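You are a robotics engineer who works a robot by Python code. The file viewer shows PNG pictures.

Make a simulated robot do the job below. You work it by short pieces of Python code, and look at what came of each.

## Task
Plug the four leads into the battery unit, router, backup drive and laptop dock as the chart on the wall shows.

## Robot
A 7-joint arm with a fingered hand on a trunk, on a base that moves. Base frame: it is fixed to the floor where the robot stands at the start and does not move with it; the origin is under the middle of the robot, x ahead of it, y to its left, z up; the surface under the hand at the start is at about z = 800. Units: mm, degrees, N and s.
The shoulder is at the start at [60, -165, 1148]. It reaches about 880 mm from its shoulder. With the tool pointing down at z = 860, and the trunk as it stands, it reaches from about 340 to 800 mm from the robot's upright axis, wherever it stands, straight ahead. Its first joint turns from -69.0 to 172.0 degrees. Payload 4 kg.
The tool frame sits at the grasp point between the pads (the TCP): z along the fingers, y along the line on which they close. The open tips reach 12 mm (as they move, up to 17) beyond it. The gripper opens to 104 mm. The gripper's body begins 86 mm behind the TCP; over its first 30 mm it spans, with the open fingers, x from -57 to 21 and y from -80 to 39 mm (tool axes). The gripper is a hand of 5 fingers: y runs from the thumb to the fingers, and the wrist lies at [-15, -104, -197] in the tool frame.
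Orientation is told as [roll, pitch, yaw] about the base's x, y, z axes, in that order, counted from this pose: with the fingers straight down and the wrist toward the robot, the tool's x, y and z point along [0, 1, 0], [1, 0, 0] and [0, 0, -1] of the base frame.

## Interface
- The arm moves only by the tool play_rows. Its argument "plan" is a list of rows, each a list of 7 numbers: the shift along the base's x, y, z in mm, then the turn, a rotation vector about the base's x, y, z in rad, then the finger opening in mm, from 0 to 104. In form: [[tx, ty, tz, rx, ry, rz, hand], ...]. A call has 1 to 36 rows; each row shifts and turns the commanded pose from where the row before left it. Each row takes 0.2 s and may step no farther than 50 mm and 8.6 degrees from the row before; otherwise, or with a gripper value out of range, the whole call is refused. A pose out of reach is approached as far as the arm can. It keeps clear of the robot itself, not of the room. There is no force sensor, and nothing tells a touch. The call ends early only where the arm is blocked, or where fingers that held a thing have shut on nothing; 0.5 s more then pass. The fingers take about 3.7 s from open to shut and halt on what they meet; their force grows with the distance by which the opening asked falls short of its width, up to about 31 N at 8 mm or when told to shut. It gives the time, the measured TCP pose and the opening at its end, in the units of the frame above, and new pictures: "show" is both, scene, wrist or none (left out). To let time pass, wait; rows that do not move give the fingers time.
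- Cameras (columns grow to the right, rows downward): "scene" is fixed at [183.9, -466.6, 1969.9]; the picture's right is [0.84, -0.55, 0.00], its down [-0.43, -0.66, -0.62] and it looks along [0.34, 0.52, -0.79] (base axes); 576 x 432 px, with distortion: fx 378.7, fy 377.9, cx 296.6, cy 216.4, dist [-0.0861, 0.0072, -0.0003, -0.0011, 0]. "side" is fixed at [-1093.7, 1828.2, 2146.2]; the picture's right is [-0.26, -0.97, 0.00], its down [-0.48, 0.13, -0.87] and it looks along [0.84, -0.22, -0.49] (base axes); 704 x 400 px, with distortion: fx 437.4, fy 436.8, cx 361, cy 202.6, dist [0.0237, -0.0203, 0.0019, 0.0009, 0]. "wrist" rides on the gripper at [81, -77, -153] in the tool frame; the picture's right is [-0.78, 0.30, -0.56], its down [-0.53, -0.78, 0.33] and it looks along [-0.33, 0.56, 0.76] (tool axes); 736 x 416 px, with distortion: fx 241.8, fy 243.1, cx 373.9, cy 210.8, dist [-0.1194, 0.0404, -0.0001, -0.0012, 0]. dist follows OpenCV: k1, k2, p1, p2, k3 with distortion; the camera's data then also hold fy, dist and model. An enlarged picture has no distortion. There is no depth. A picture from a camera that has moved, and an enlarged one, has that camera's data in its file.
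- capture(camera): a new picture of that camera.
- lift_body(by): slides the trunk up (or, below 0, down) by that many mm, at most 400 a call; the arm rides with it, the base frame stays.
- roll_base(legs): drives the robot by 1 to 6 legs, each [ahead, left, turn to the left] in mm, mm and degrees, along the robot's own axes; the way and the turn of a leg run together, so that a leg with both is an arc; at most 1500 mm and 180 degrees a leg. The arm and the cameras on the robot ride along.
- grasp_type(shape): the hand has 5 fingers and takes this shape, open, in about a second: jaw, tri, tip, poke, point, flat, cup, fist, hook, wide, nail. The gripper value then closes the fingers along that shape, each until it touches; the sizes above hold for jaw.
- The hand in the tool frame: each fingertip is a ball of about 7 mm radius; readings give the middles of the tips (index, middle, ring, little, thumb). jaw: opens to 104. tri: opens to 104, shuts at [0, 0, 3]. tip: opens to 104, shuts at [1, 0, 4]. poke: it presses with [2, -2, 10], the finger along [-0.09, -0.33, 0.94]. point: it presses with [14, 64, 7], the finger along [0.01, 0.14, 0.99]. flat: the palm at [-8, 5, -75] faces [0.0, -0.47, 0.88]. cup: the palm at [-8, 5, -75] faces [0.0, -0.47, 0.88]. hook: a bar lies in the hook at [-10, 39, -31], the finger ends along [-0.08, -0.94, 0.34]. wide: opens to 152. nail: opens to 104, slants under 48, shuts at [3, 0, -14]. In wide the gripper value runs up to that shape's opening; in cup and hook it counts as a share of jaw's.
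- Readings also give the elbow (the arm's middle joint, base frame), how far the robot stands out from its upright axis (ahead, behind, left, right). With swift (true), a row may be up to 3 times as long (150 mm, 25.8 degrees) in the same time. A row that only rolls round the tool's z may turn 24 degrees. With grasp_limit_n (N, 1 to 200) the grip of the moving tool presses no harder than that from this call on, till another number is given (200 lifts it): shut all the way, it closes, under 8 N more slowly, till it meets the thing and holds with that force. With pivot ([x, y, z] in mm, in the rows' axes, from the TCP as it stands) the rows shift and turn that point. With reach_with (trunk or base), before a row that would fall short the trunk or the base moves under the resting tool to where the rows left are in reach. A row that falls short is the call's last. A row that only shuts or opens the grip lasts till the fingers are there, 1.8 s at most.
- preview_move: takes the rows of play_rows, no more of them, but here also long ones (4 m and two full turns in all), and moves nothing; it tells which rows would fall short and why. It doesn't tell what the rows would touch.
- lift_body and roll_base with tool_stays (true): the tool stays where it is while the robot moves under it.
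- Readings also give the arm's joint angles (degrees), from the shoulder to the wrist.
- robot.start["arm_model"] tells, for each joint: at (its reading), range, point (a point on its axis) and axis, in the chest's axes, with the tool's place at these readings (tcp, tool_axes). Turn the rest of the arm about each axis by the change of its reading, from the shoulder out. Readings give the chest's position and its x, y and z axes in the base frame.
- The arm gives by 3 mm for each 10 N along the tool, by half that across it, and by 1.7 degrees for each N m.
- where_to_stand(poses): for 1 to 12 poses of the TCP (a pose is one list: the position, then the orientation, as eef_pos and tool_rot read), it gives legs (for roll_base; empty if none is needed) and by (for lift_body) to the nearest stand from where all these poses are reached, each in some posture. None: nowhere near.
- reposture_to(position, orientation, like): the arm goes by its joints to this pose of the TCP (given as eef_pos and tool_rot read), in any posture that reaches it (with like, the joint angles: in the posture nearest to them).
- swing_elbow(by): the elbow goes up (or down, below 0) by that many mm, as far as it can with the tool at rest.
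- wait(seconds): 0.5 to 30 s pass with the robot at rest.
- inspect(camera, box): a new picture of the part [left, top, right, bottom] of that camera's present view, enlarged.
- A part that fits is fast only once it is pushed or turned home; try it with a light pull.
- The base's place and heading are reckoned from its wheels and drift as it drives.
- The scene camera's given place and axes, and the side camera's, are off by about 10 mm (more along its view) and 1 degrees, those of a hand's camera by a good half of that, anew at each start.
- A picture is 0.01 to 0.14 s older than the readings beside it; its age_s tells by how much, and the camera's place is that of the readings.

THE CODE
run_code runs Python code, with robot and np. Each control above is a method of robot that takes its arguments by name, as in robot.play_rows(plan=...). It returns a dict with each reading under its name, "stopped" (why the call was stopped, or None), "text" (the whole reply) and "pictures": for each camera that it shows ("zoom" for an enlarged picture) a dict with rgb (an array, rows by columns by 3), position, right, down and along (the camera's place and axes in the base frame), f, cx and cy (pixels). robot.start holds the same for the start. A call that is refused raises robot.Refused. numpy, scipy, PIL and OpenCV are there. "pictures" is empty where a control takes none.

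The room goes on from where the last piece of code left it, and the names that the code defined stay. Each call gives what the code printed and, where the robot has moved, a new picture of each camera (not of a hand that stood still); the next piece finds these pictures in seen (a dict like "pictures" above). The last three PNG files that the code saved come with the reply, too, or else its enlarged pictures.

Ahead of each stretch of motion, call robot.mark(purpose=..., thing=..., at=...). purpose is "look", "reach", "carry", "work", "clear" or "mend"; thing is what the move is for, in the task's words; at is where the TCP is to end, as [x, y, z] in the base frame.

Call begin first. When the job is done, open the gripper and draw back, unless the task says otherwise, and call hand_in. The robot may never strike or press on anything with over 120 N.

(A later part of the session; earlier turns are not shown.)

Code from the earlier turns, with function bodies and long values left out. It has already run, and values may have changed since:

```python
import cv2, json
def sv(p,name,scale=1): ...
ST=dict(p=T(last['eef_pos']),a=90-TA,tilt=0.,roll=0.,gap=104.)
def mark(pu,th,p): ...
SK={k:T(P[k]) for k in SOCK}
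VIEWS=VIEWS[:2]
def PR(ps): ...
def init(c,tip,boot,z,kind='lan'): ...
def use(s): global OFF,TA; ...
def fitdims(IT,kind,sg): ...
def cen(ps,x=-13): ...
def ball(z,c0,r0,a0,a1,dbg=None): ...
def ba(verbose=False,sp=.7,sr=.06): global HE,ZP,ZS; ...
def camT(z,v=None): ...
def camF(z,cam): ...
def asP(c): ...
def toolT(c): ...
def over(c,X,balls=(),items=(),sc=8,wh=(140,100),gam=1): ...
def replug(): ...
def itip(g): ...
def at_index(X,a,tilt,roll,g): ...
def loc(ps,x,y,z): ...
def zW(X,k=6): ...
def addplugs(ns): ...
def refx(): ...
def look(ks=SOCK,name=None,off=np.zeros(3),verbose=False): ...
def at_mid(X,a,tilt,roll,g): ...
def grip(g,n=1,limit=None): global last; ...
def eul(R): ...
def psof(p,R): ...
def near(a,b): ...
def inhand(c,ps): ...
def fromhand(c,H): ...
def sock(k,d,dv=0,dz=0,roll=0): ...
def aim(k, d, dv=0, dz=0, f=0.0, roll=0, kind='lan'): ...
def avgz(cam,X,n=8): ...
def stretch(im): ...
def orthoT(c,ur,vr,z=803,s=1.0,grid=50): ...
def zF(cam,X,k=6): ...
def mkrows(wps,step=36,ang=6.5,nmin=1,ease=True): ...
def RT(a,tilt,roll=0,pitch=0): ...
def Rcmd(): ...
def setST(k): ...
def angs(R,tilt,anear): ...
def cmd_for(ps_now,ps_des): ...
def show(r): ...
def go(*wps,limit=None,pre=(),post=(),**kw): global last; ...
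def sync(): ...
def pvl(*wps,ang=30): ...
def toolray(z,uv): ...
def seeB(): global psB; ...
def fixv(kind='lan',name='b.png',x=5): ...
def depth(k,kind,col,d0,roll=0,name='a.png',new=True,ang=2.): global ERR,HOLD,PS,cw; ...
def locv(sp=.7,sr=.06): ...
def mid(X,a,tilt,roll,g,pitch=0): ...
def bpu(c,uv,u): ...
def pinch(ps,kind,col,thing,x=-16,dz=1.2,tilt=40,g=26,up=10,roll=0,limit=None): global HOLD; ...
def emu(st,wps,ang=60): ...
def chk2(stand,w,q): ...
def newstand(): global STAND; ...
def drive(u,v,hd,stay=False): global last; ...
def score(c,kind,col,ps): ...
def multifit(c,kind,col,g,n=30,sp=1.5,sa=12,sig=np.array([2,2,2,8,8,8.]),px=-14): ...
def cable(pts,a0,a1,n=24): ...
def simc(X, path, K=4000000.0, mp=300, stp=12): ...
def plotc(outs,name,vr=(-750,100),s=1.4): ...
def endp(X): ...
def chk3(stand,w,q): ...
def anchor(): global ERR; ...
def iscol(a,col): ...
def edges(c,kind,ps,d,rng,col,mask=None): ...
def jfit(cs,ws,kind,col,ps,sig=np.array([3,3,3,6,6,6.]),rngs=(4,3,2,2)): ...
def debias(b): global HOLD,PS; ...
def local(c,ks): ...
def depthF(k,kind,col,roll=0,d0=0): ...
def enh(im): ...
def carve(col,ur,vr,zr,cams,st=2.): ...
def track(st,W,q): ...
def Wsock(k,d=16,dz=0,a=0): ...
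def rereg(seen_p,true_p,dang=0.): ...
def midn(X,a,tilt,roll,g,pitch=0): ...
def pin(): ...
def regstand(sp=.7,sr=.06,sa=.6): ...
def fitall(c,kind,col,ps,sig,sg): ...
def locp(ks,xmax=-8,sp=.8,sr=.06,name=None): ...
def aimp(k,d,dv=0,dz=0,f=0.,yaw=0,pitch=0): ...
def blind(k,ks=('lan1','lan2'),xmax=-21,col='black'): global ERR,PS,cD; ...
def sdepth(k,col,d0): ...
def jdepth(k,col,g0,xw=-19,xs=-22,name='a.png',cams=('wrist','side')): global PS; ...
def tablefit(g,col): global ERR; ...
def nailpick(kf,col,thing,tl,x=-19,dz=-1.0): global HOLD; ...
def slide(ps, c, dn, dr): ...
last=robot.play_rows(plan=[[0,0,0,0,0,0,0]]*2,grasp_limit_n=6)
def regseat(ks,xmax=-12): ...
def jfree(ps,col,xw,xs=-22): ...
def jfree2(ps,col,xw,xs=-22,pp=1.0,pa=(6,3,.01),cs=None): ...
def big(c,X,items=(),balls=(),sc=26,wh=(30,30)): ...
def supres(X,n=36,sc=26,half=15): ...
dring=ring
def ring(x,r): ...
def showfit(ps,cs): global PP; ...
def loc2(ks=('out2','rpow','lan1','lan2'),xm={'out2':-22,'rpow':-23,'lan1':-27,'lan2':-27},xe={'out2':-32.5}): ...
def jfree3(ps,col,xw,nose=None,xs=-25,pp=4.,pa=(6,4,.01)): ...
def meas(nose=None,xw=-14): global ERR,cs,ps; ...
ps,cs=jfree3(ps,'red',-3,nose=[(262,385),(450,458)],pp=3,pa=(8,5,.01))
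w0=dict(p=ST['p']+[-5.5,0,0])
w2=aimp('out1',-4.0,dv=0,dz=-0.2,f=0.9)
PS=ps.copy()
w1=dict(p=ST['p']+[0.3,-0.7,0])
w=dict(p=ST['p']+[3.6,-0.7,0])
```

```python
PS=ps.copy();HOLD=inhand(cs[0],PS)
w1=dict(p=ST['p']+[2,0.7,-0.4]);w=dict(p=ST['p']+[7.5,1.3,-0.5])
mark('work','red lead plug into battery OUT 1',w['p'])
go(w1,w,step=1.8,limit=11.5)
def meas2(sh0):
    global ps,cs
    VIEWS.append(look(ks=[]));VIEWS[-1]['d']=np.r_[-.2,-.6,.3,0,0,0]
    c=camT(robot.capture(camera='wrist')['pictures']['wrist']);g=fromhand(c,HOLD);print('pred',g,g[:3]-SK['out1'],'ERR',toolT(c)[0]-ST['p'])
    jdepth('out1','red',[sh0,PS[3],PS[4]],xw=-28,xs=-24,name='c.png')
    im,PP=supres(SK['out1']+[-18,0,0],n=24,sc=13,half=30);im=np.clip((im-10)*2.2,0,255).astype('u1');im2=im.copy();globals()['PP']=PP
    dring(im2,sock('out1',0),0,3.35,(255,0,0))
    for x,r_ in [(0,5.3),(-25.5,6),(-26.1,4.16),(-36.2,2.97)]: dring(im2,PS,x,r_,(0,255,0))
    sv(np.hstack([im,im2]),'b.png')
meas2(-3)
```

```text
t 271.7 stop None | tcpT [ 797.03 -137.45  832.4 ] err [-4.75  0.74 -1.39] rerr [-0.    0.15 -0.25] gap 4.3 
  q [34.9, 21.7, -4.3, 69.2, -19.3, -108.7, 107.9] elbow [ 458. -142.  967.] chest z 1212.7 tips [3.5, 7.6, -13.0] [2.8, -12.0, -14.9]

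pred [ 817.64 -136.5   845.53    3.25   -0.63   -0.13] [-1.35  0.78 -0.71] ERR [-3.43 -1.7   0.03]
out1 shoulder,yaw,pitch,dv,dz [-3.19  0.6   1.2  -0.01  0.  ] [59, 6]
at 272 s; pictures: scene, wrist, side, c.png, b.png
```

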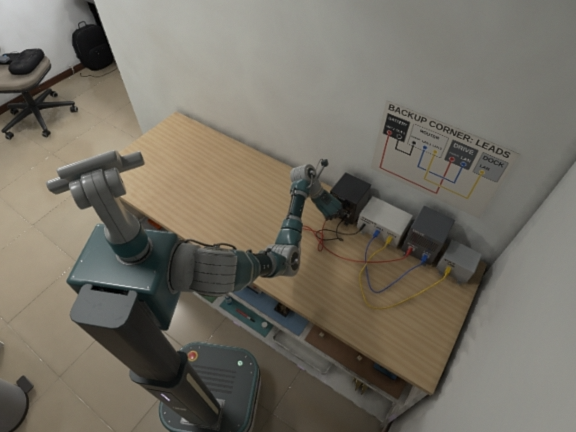

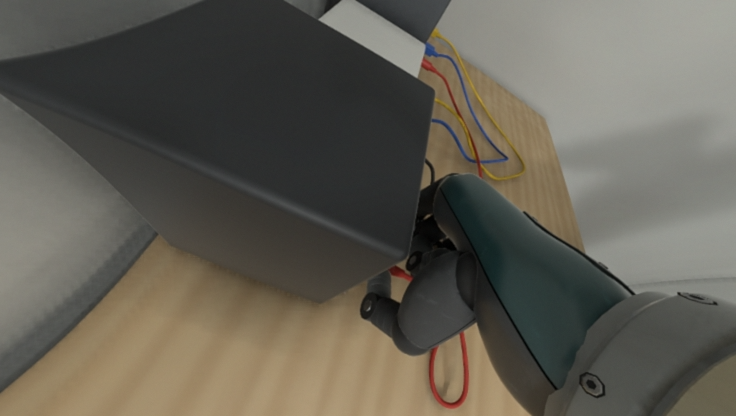

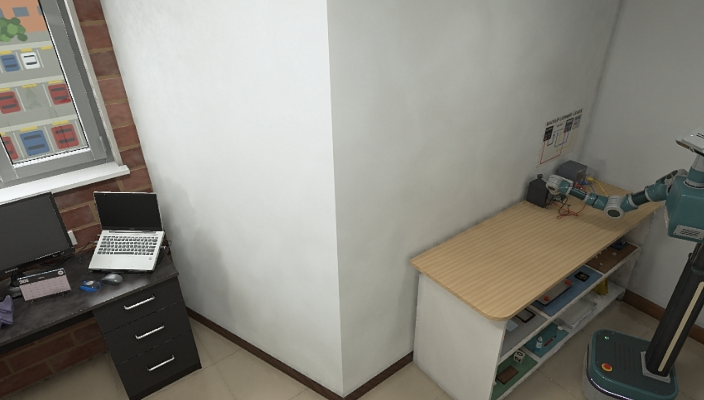

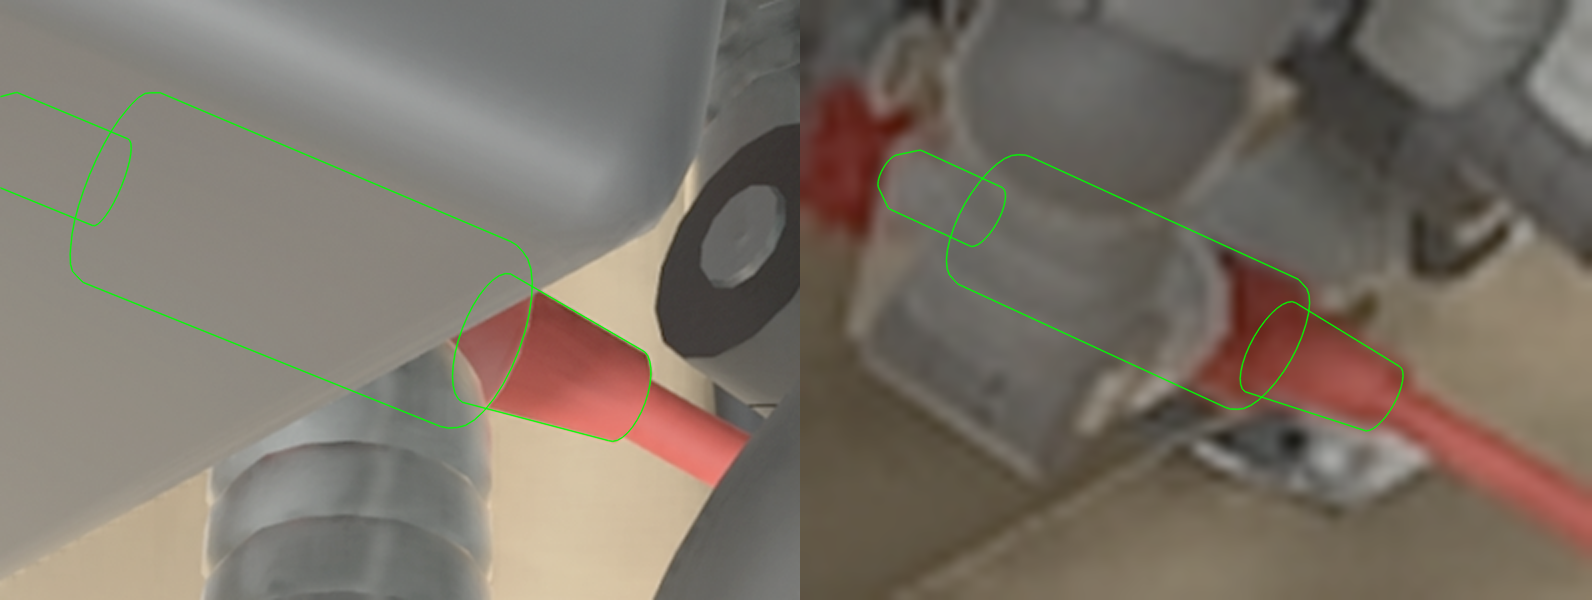

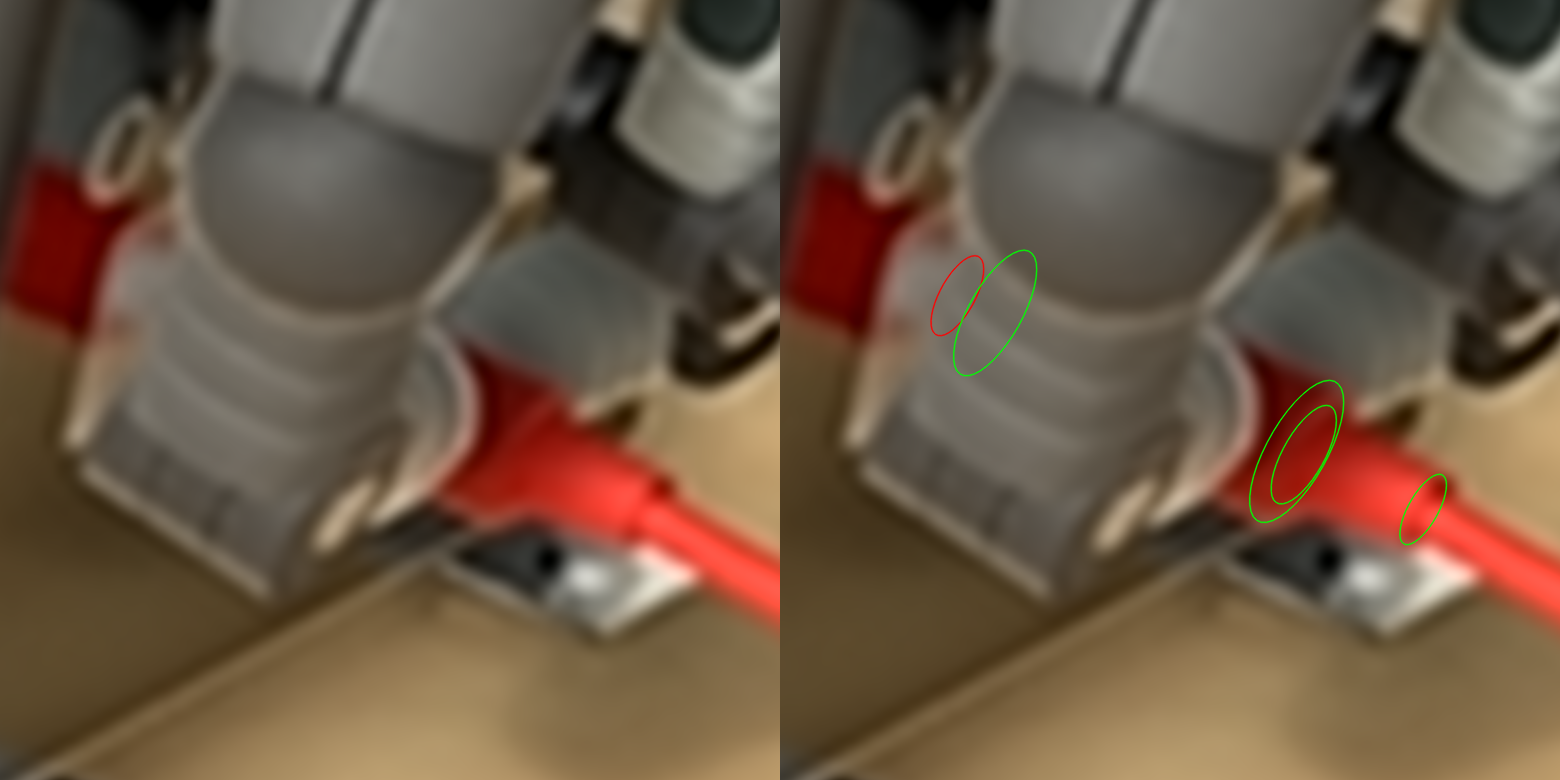

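```python
w=dict(p=ST['p']+[6.2,0.6,0.2])
mark('work','red lead plug into battery OUT 1',w['p'])
go(w,step=1.6)
meas2(0)
```

```text
t 273.1 stop None | tcpT [ 803.63 -136.8   833.8 ] err [-4.34  0.78 -0.19] rerr [-0.    0.15 -0.35] gap 4.2 
  q [36.1, 22.3, -5.8, 67.4, -17.9, -108.2, 108.8] elbow [ 463. -141.  968.] chest z 1213.0 tips [3.5, 7.6, -13.0] [2.8, -12.0, -14.9]

pred [ 821.51 -135.97  844.41    3.27   -0.67   -0.09] [ 2.53  1.31 -1.83] ERR [-5.76 -1.77 -1.27]
out1 shoulder,yaw,pitch,dv,dz [ 0.3  -1.39  0.99  0.    0.  ] [36, 6]
at 273 s; pictures: scene, wrist, side, c.png, b.png
```

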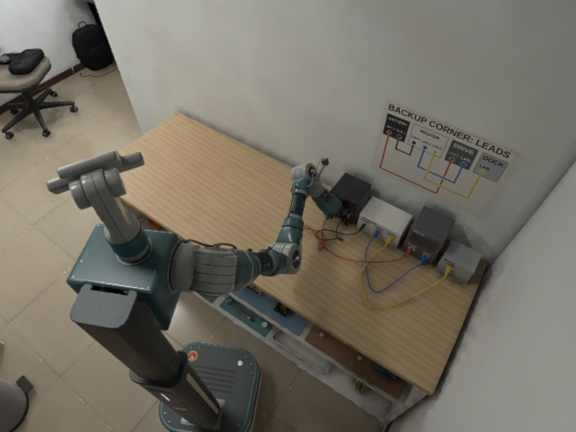

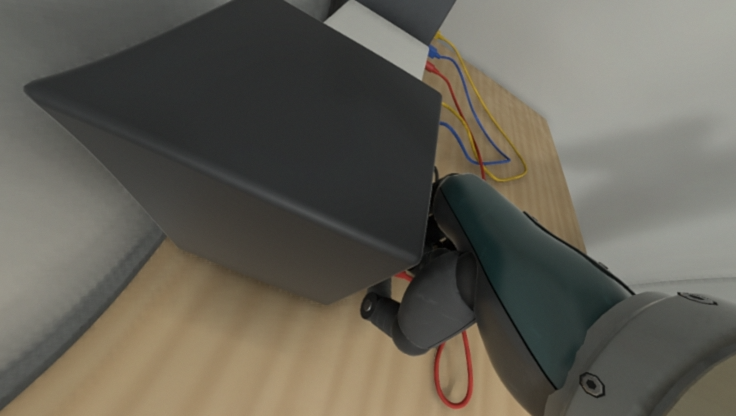

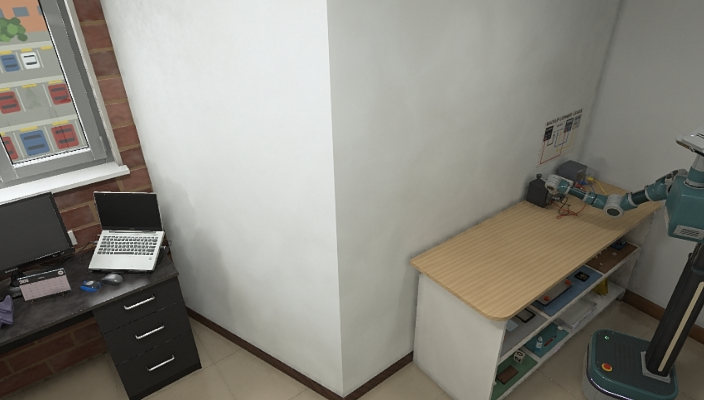

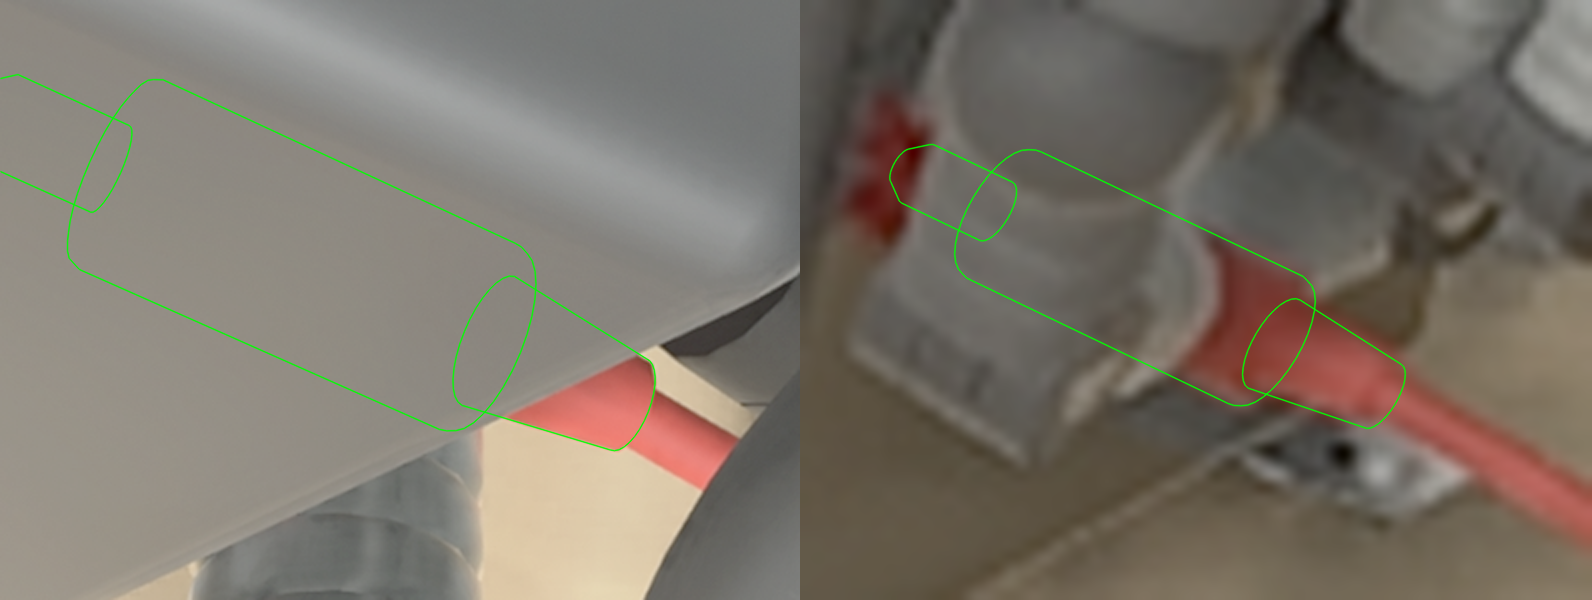

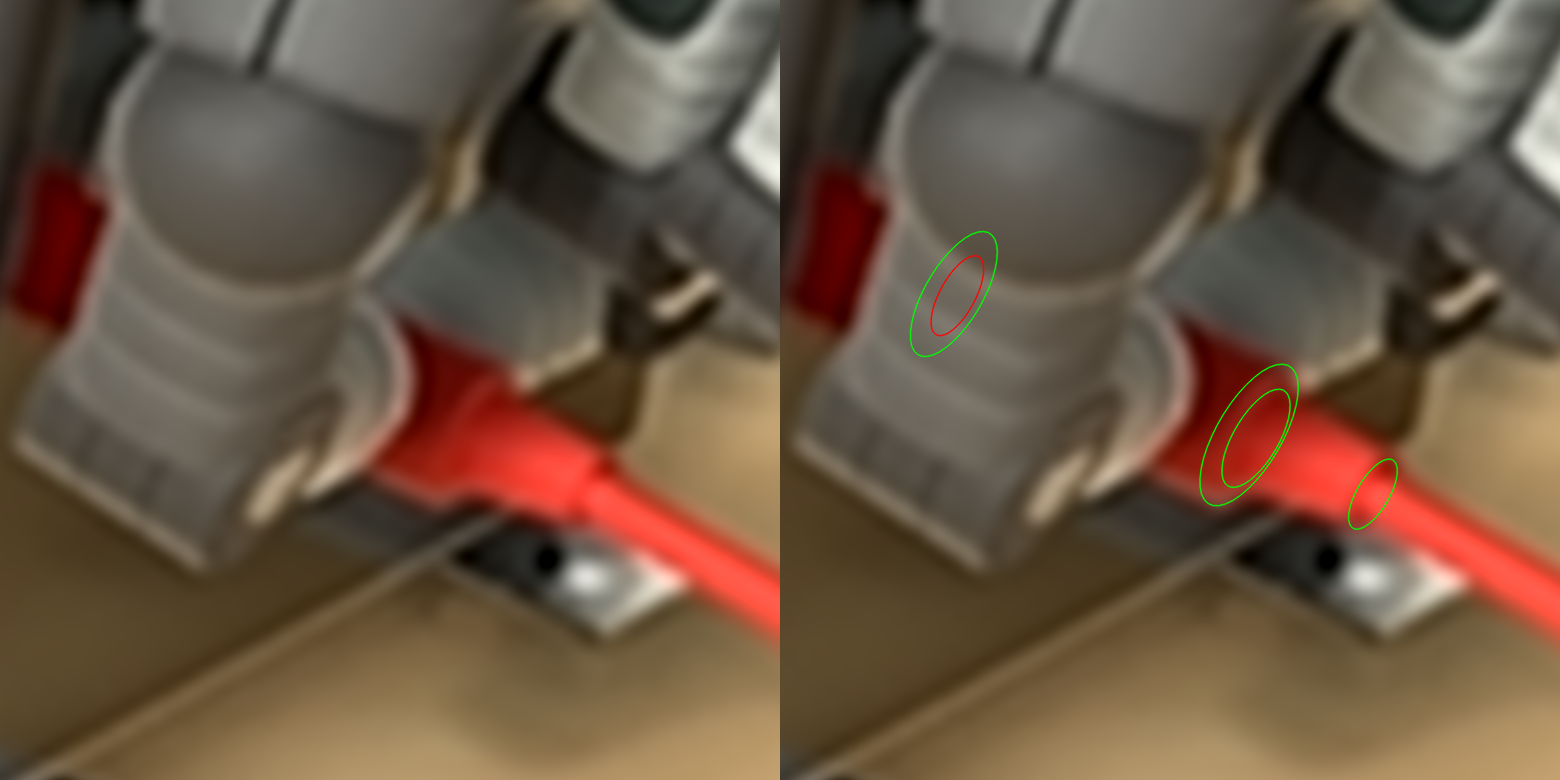

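```python
w=dict(p=ST['p']+[-9.3,-1.4,0.2])
mark('work','light pull on the red lead plug in battery OUT 1',w['p'])
go(w,step=2.4,limit=10)
meas2(0)
```

```text
t 274.5 stop None | tcpT [ 799.22 -137.48  832.8 ] err [ 0.55  1.5  -1.39] rerr [0.1  0.14 0.05] gap 4.6 
  q [34.8, 22.6, -5.4, 69.9, -17.8, -109.0, 108.5] elbow [ 460. -146.  969.] chest z 1214.1 tips [5.3, 7.8, -12.9] [5.1, -12.8, -15.1]

pred [ 819.35 -135.59  846.59    3.45   -0.63   -0.02] [0.37 1.69 0.35] ERR [ 1.4  -0.04  0.69]
out1 shoulder,yaw,pitch,dv,dz [-0.05 -0.62  0.63 -0.01  0.01] [45, 6]
at 275 s; pictures: scene, wrist, side, c.png, b.png
```

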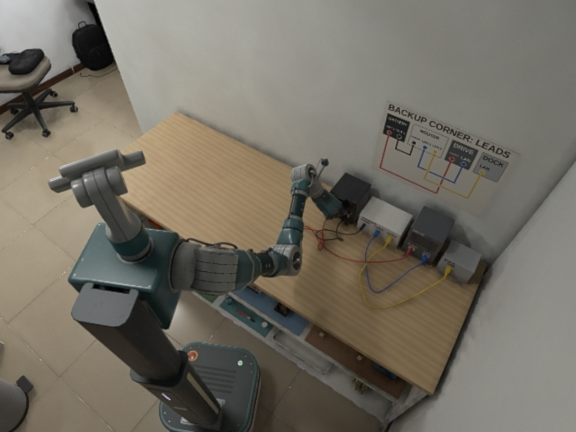

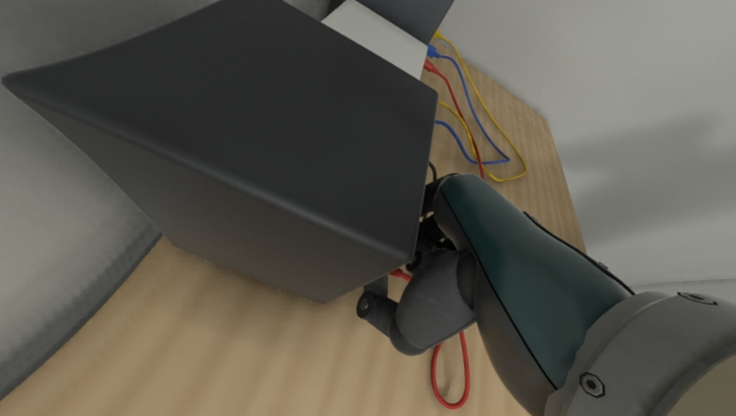

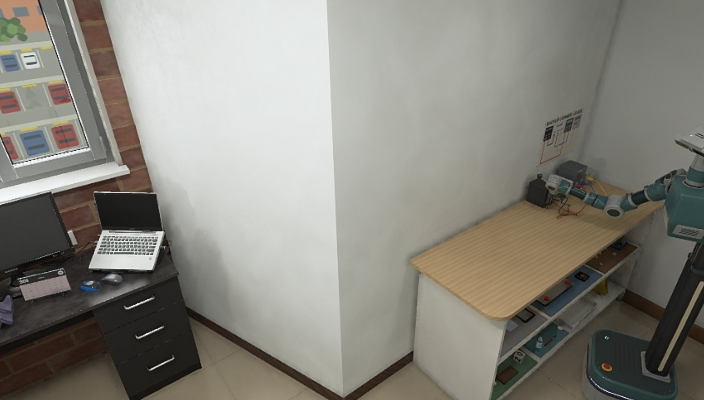

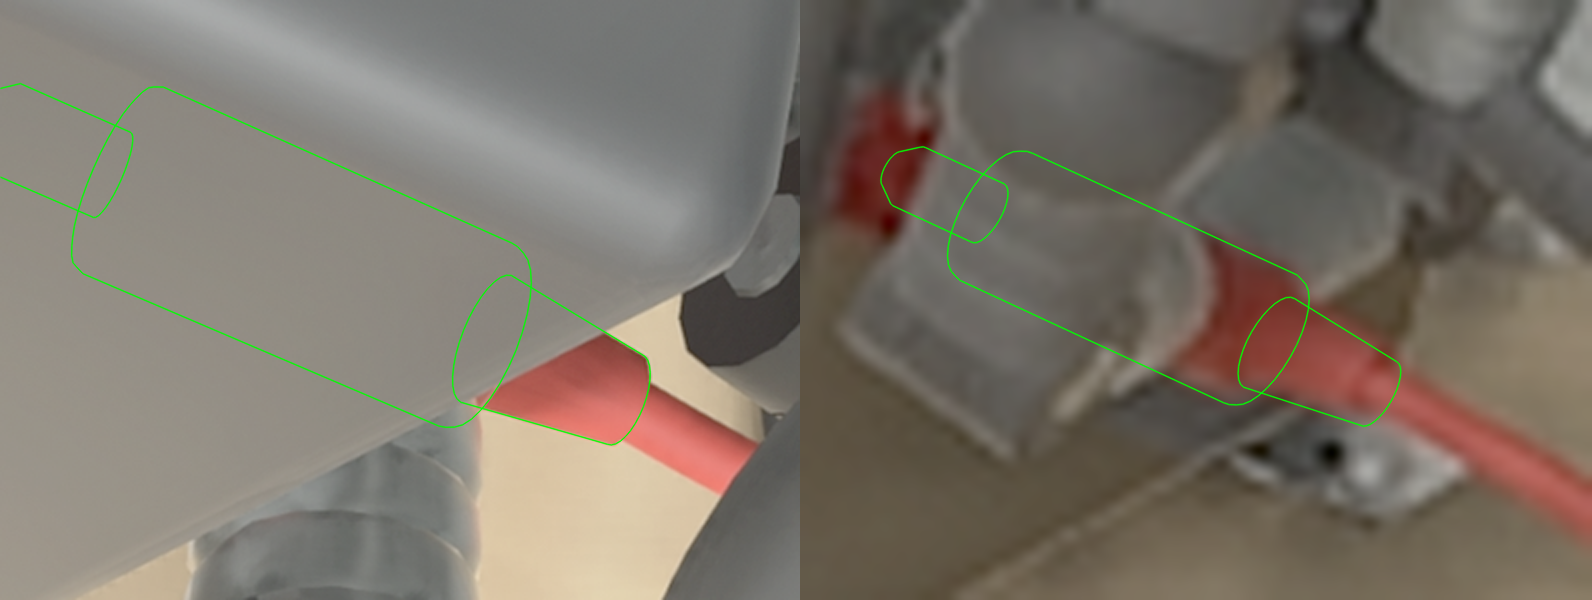

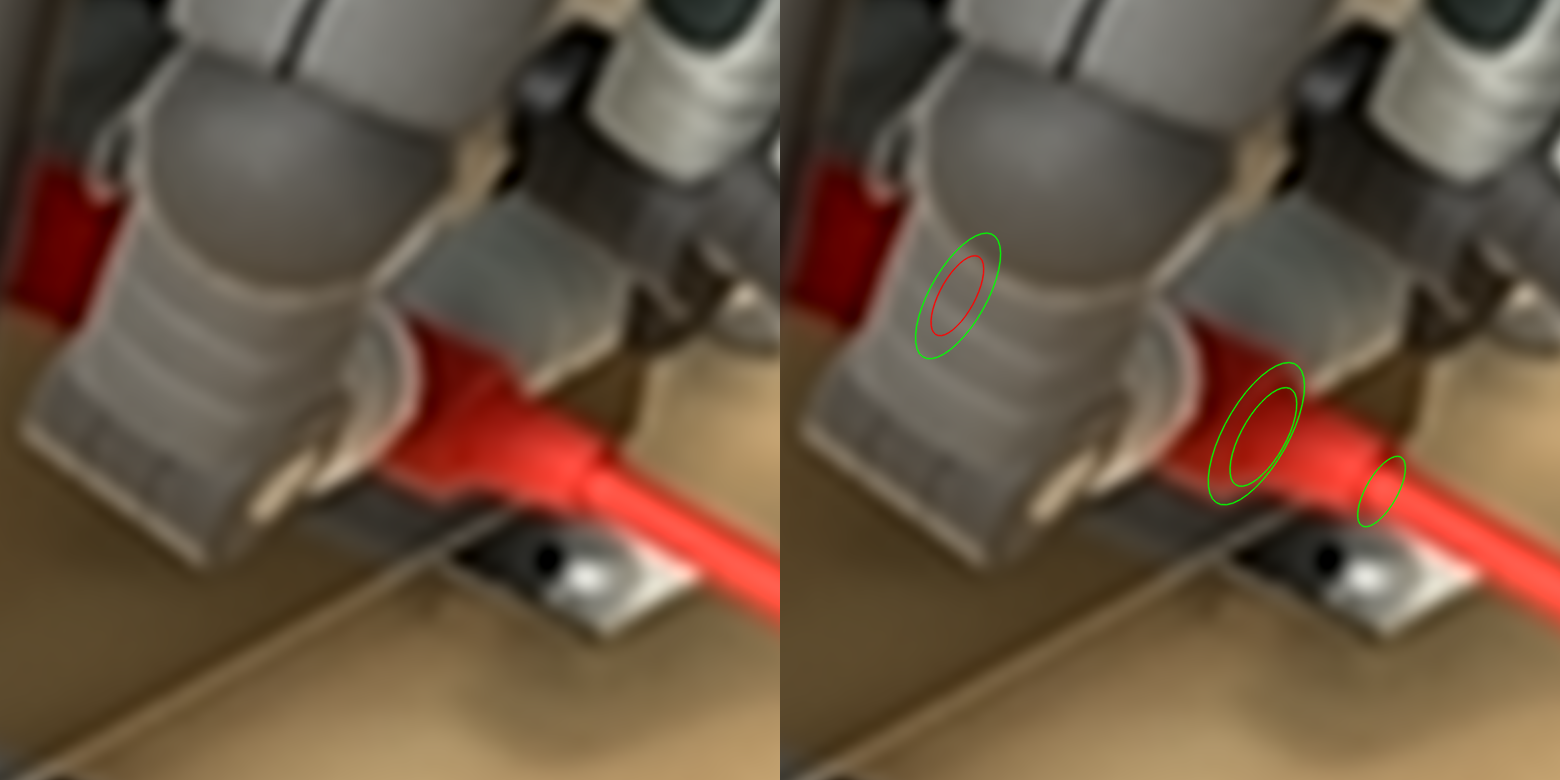

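```python
ERR=np.array([-.5,-.7,.4])
wa=midn(SK['out1']+[-18,0,0]+[-10,0,31],-2,13,0,20)
wb=dict(p=np.array([755,-135,905.]),a=0,tilt=13,roll=0,pitch=0,gap=32)
wc_=dict(p=np.array([700,-120,945.]),a=0,tilt=13,roll=0,pitch=0,gap=60)
pvl(wa,wb,wc_)
```

```text
3 every row is in reach
at 275 s; pictures: scene, wrist, side
```

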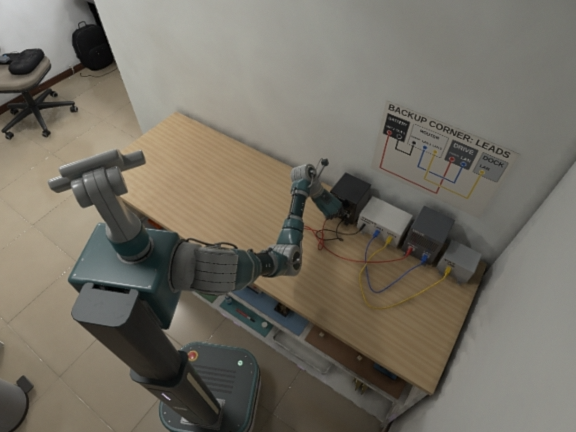

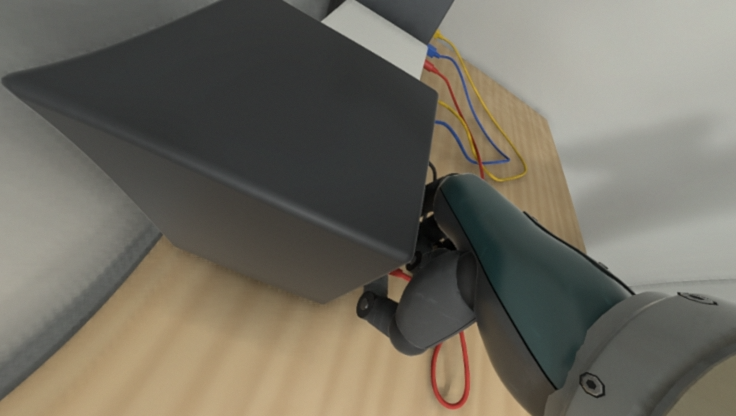

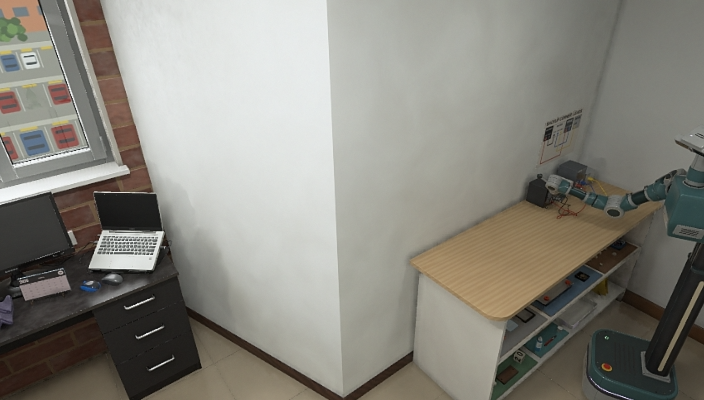

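```python
mark('clear','red lead plug in battery OUT 1',wc_['p'])
go(dict(p=ST['p']+[1.2,0.2,0],gap=20),post=[20],limit=20)
assert last['finger_gap']>15
go(wa,wb,wc_,step=20)
ims=[]
for k in ['out1','out2','rpow','lan1','lan2','dpow','dlan','klan']:
    c=avgz('scene',SK[k]+[-10,0,5],4);ims.append(over(c,SK[k]+[-10,0,5],sc=4,wh=(100,110),gam=.7))
sv(np.vstack([np.hstack(ims[:4]),np.hstack(ims[4:])]),'a.png')
VIEWS.append(look(ks=[]));ims=[]
for k in ['out1','out2','rpow','lan1','lan2','dpow','dlan','klan']:
    c=avgz('wrist',SK[k]+[-10,0,0],2);ims.append(over(c,SK[k]+[-10,0,0],sc=1,wh=(400,330),gam=.7))
sv(np.vstack([np.hstack(ims[:4]),np.hstack(ims[4:])]),'b.png')
z=robot.inspect(camera='scene',box=[280,80,540,320])['pictures']['zoom'];sv(cv2.resize(np.array(z['rgb']),None,fx=2.4,fy=2.4,interpolation=cv2.INTER_CUBIC),'c.png')
```

```text
t 276.1 stop None | tcpT [ 799.28 -138.29  832.8 ] err [-0.59  0.49 -1.39] rerr [ 0.    0.25 -0.05] gap 20.0 
  q [34.9, 22.5, -5.4, 69.4, -17.9, -108.9, 108.7] elbow [ 458. -144.  966.] chest z 1214.5 tips [2.7, 16.5, -12.9] [1.9, -18.1, -14.7]
t 278.5 stop None | tcpT [ 700.15 -118.48  945.8 ] err [0.15 1.52 0.8 ] rerr [ 0.2   0.2  -0.37] gap 58.9 
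  q [30.5, -1.6, 16.9, 105.2, -56.1, -115.4, 72.6] elbow [392. -30. 928.] chest z 1212.6 tips [0.0, 36.9, -5.5] [0.9, -37.4, -7.1]
at 279 s; pictures: scene, wrist, side, a.png, b.png, c.png
```

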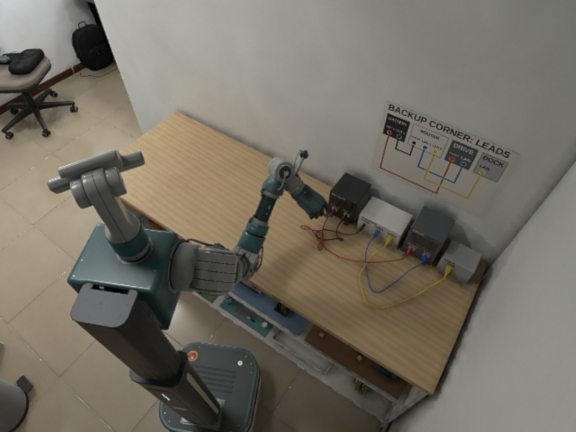

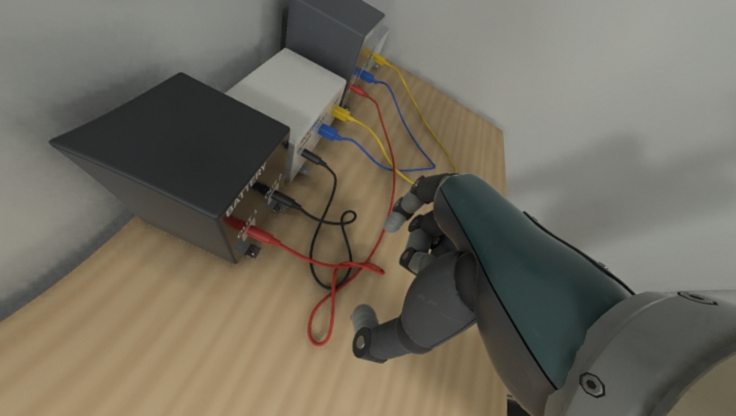

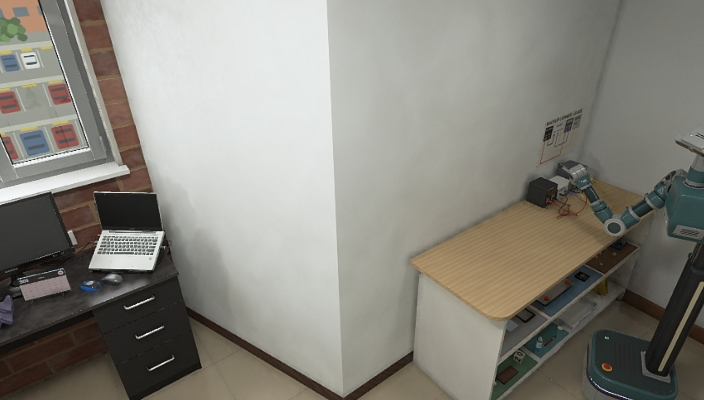

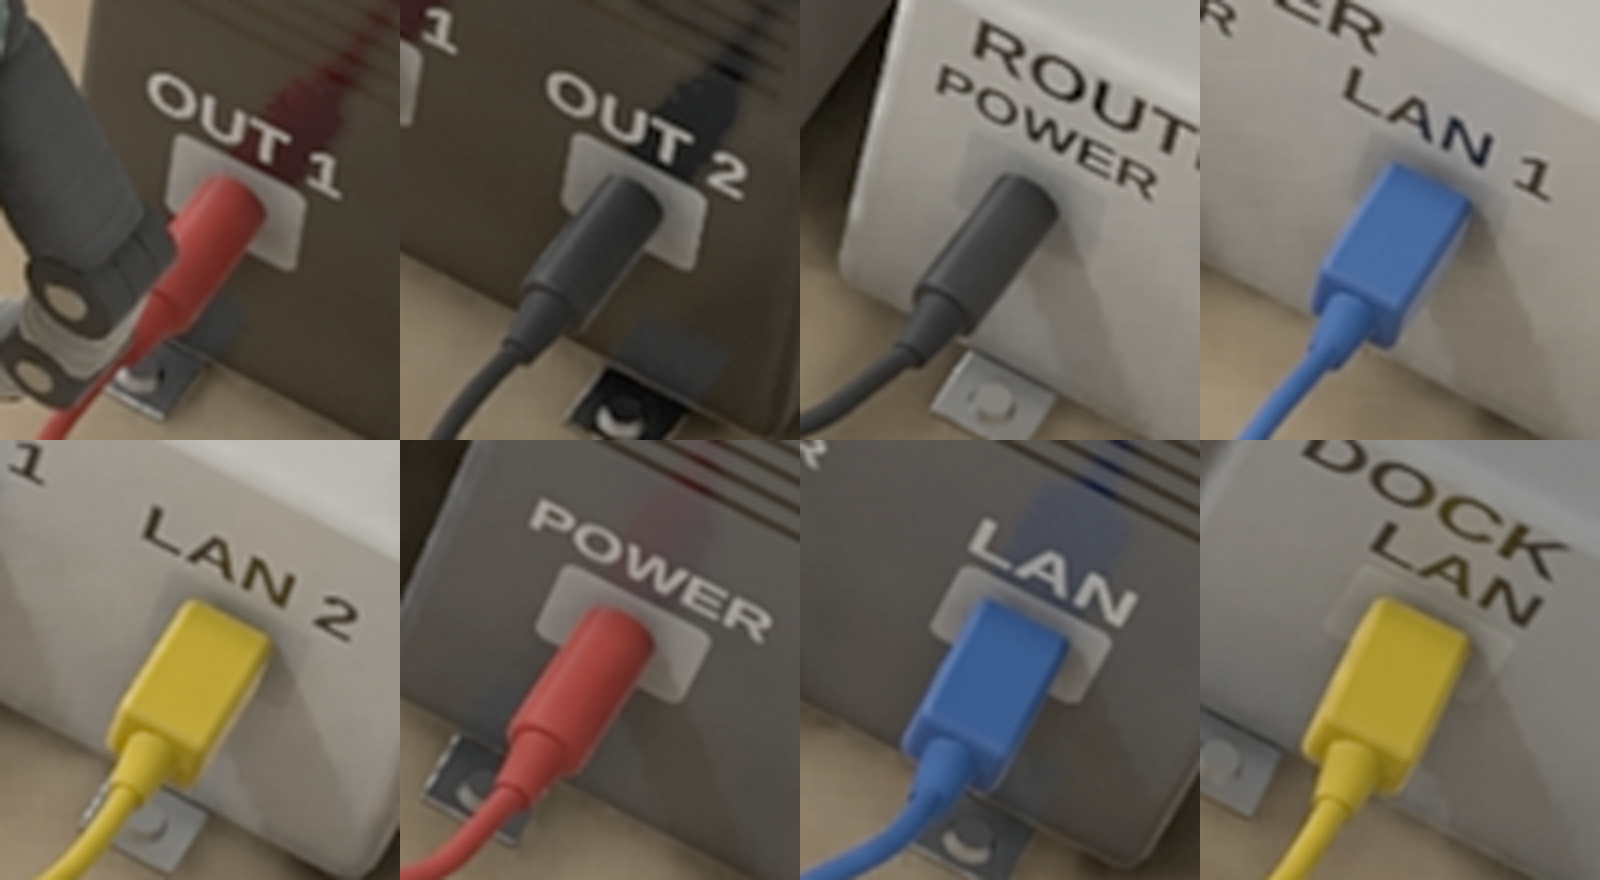

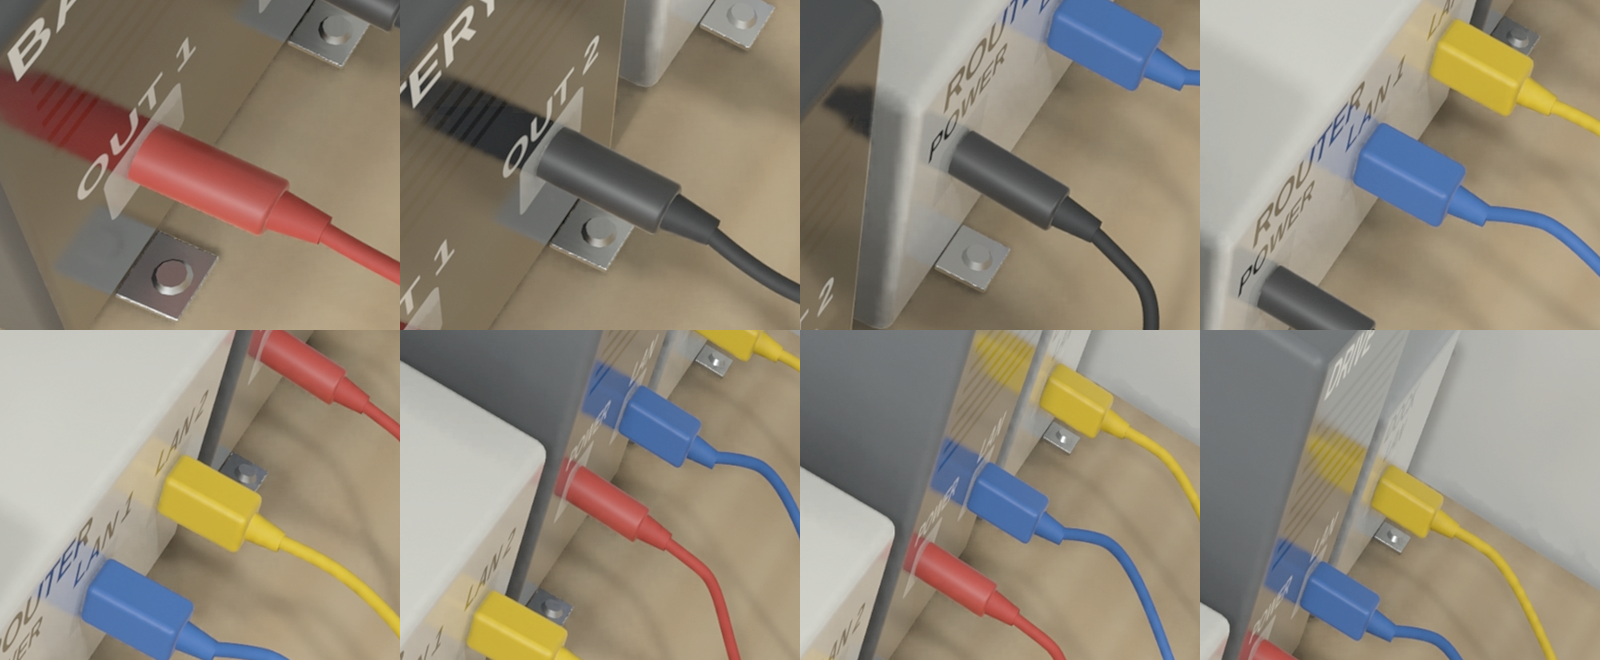

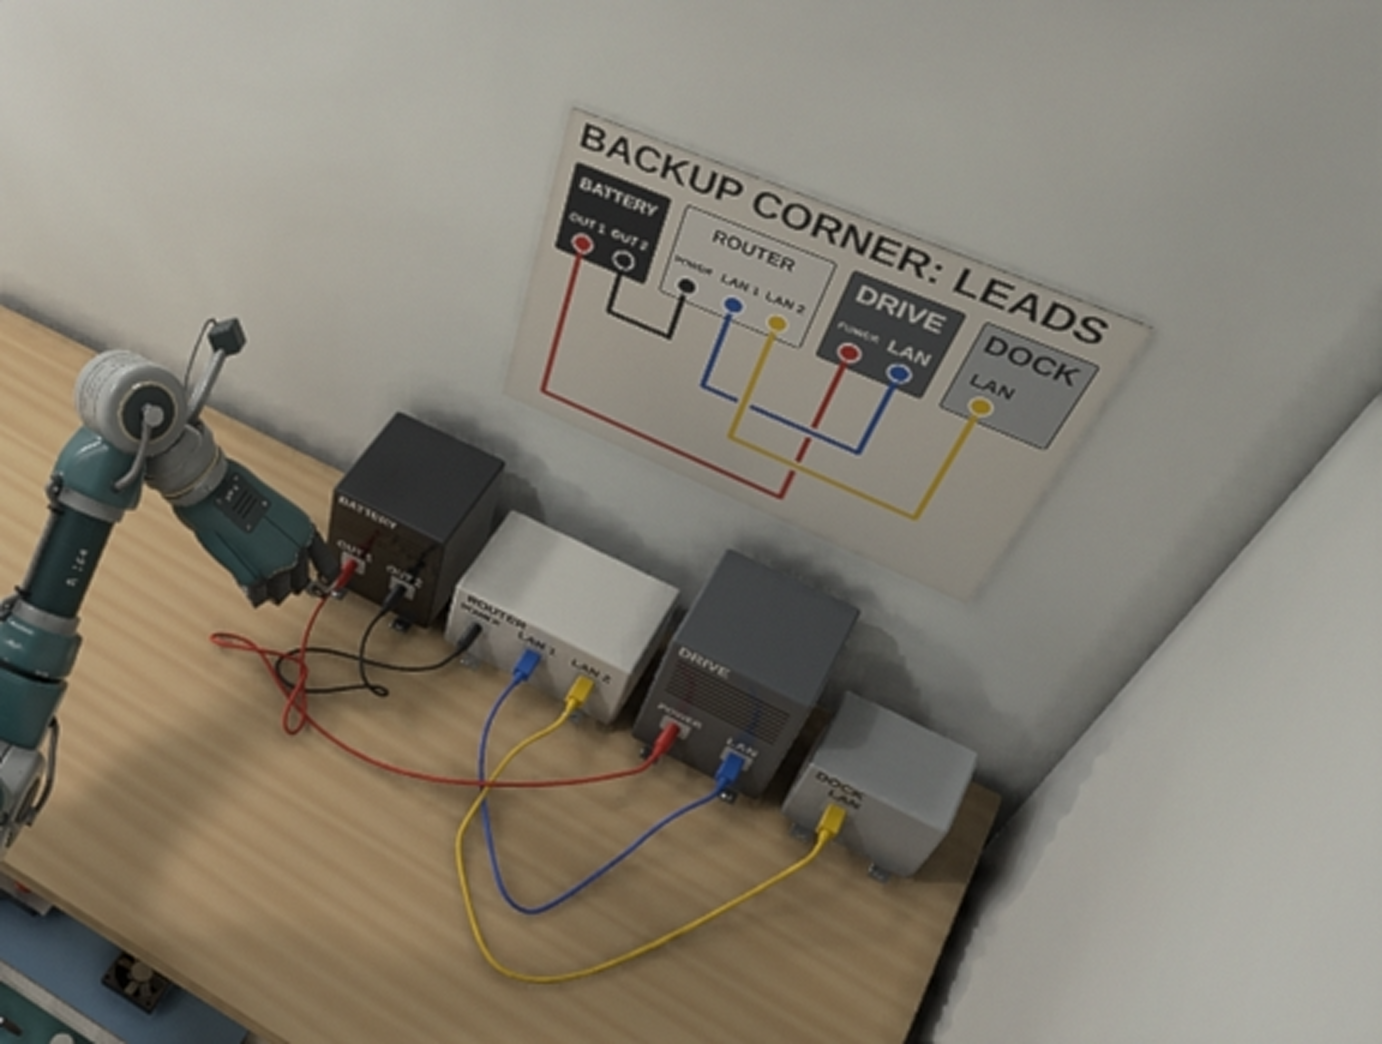

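Request:
hand_in()

```text
Handed in.
```

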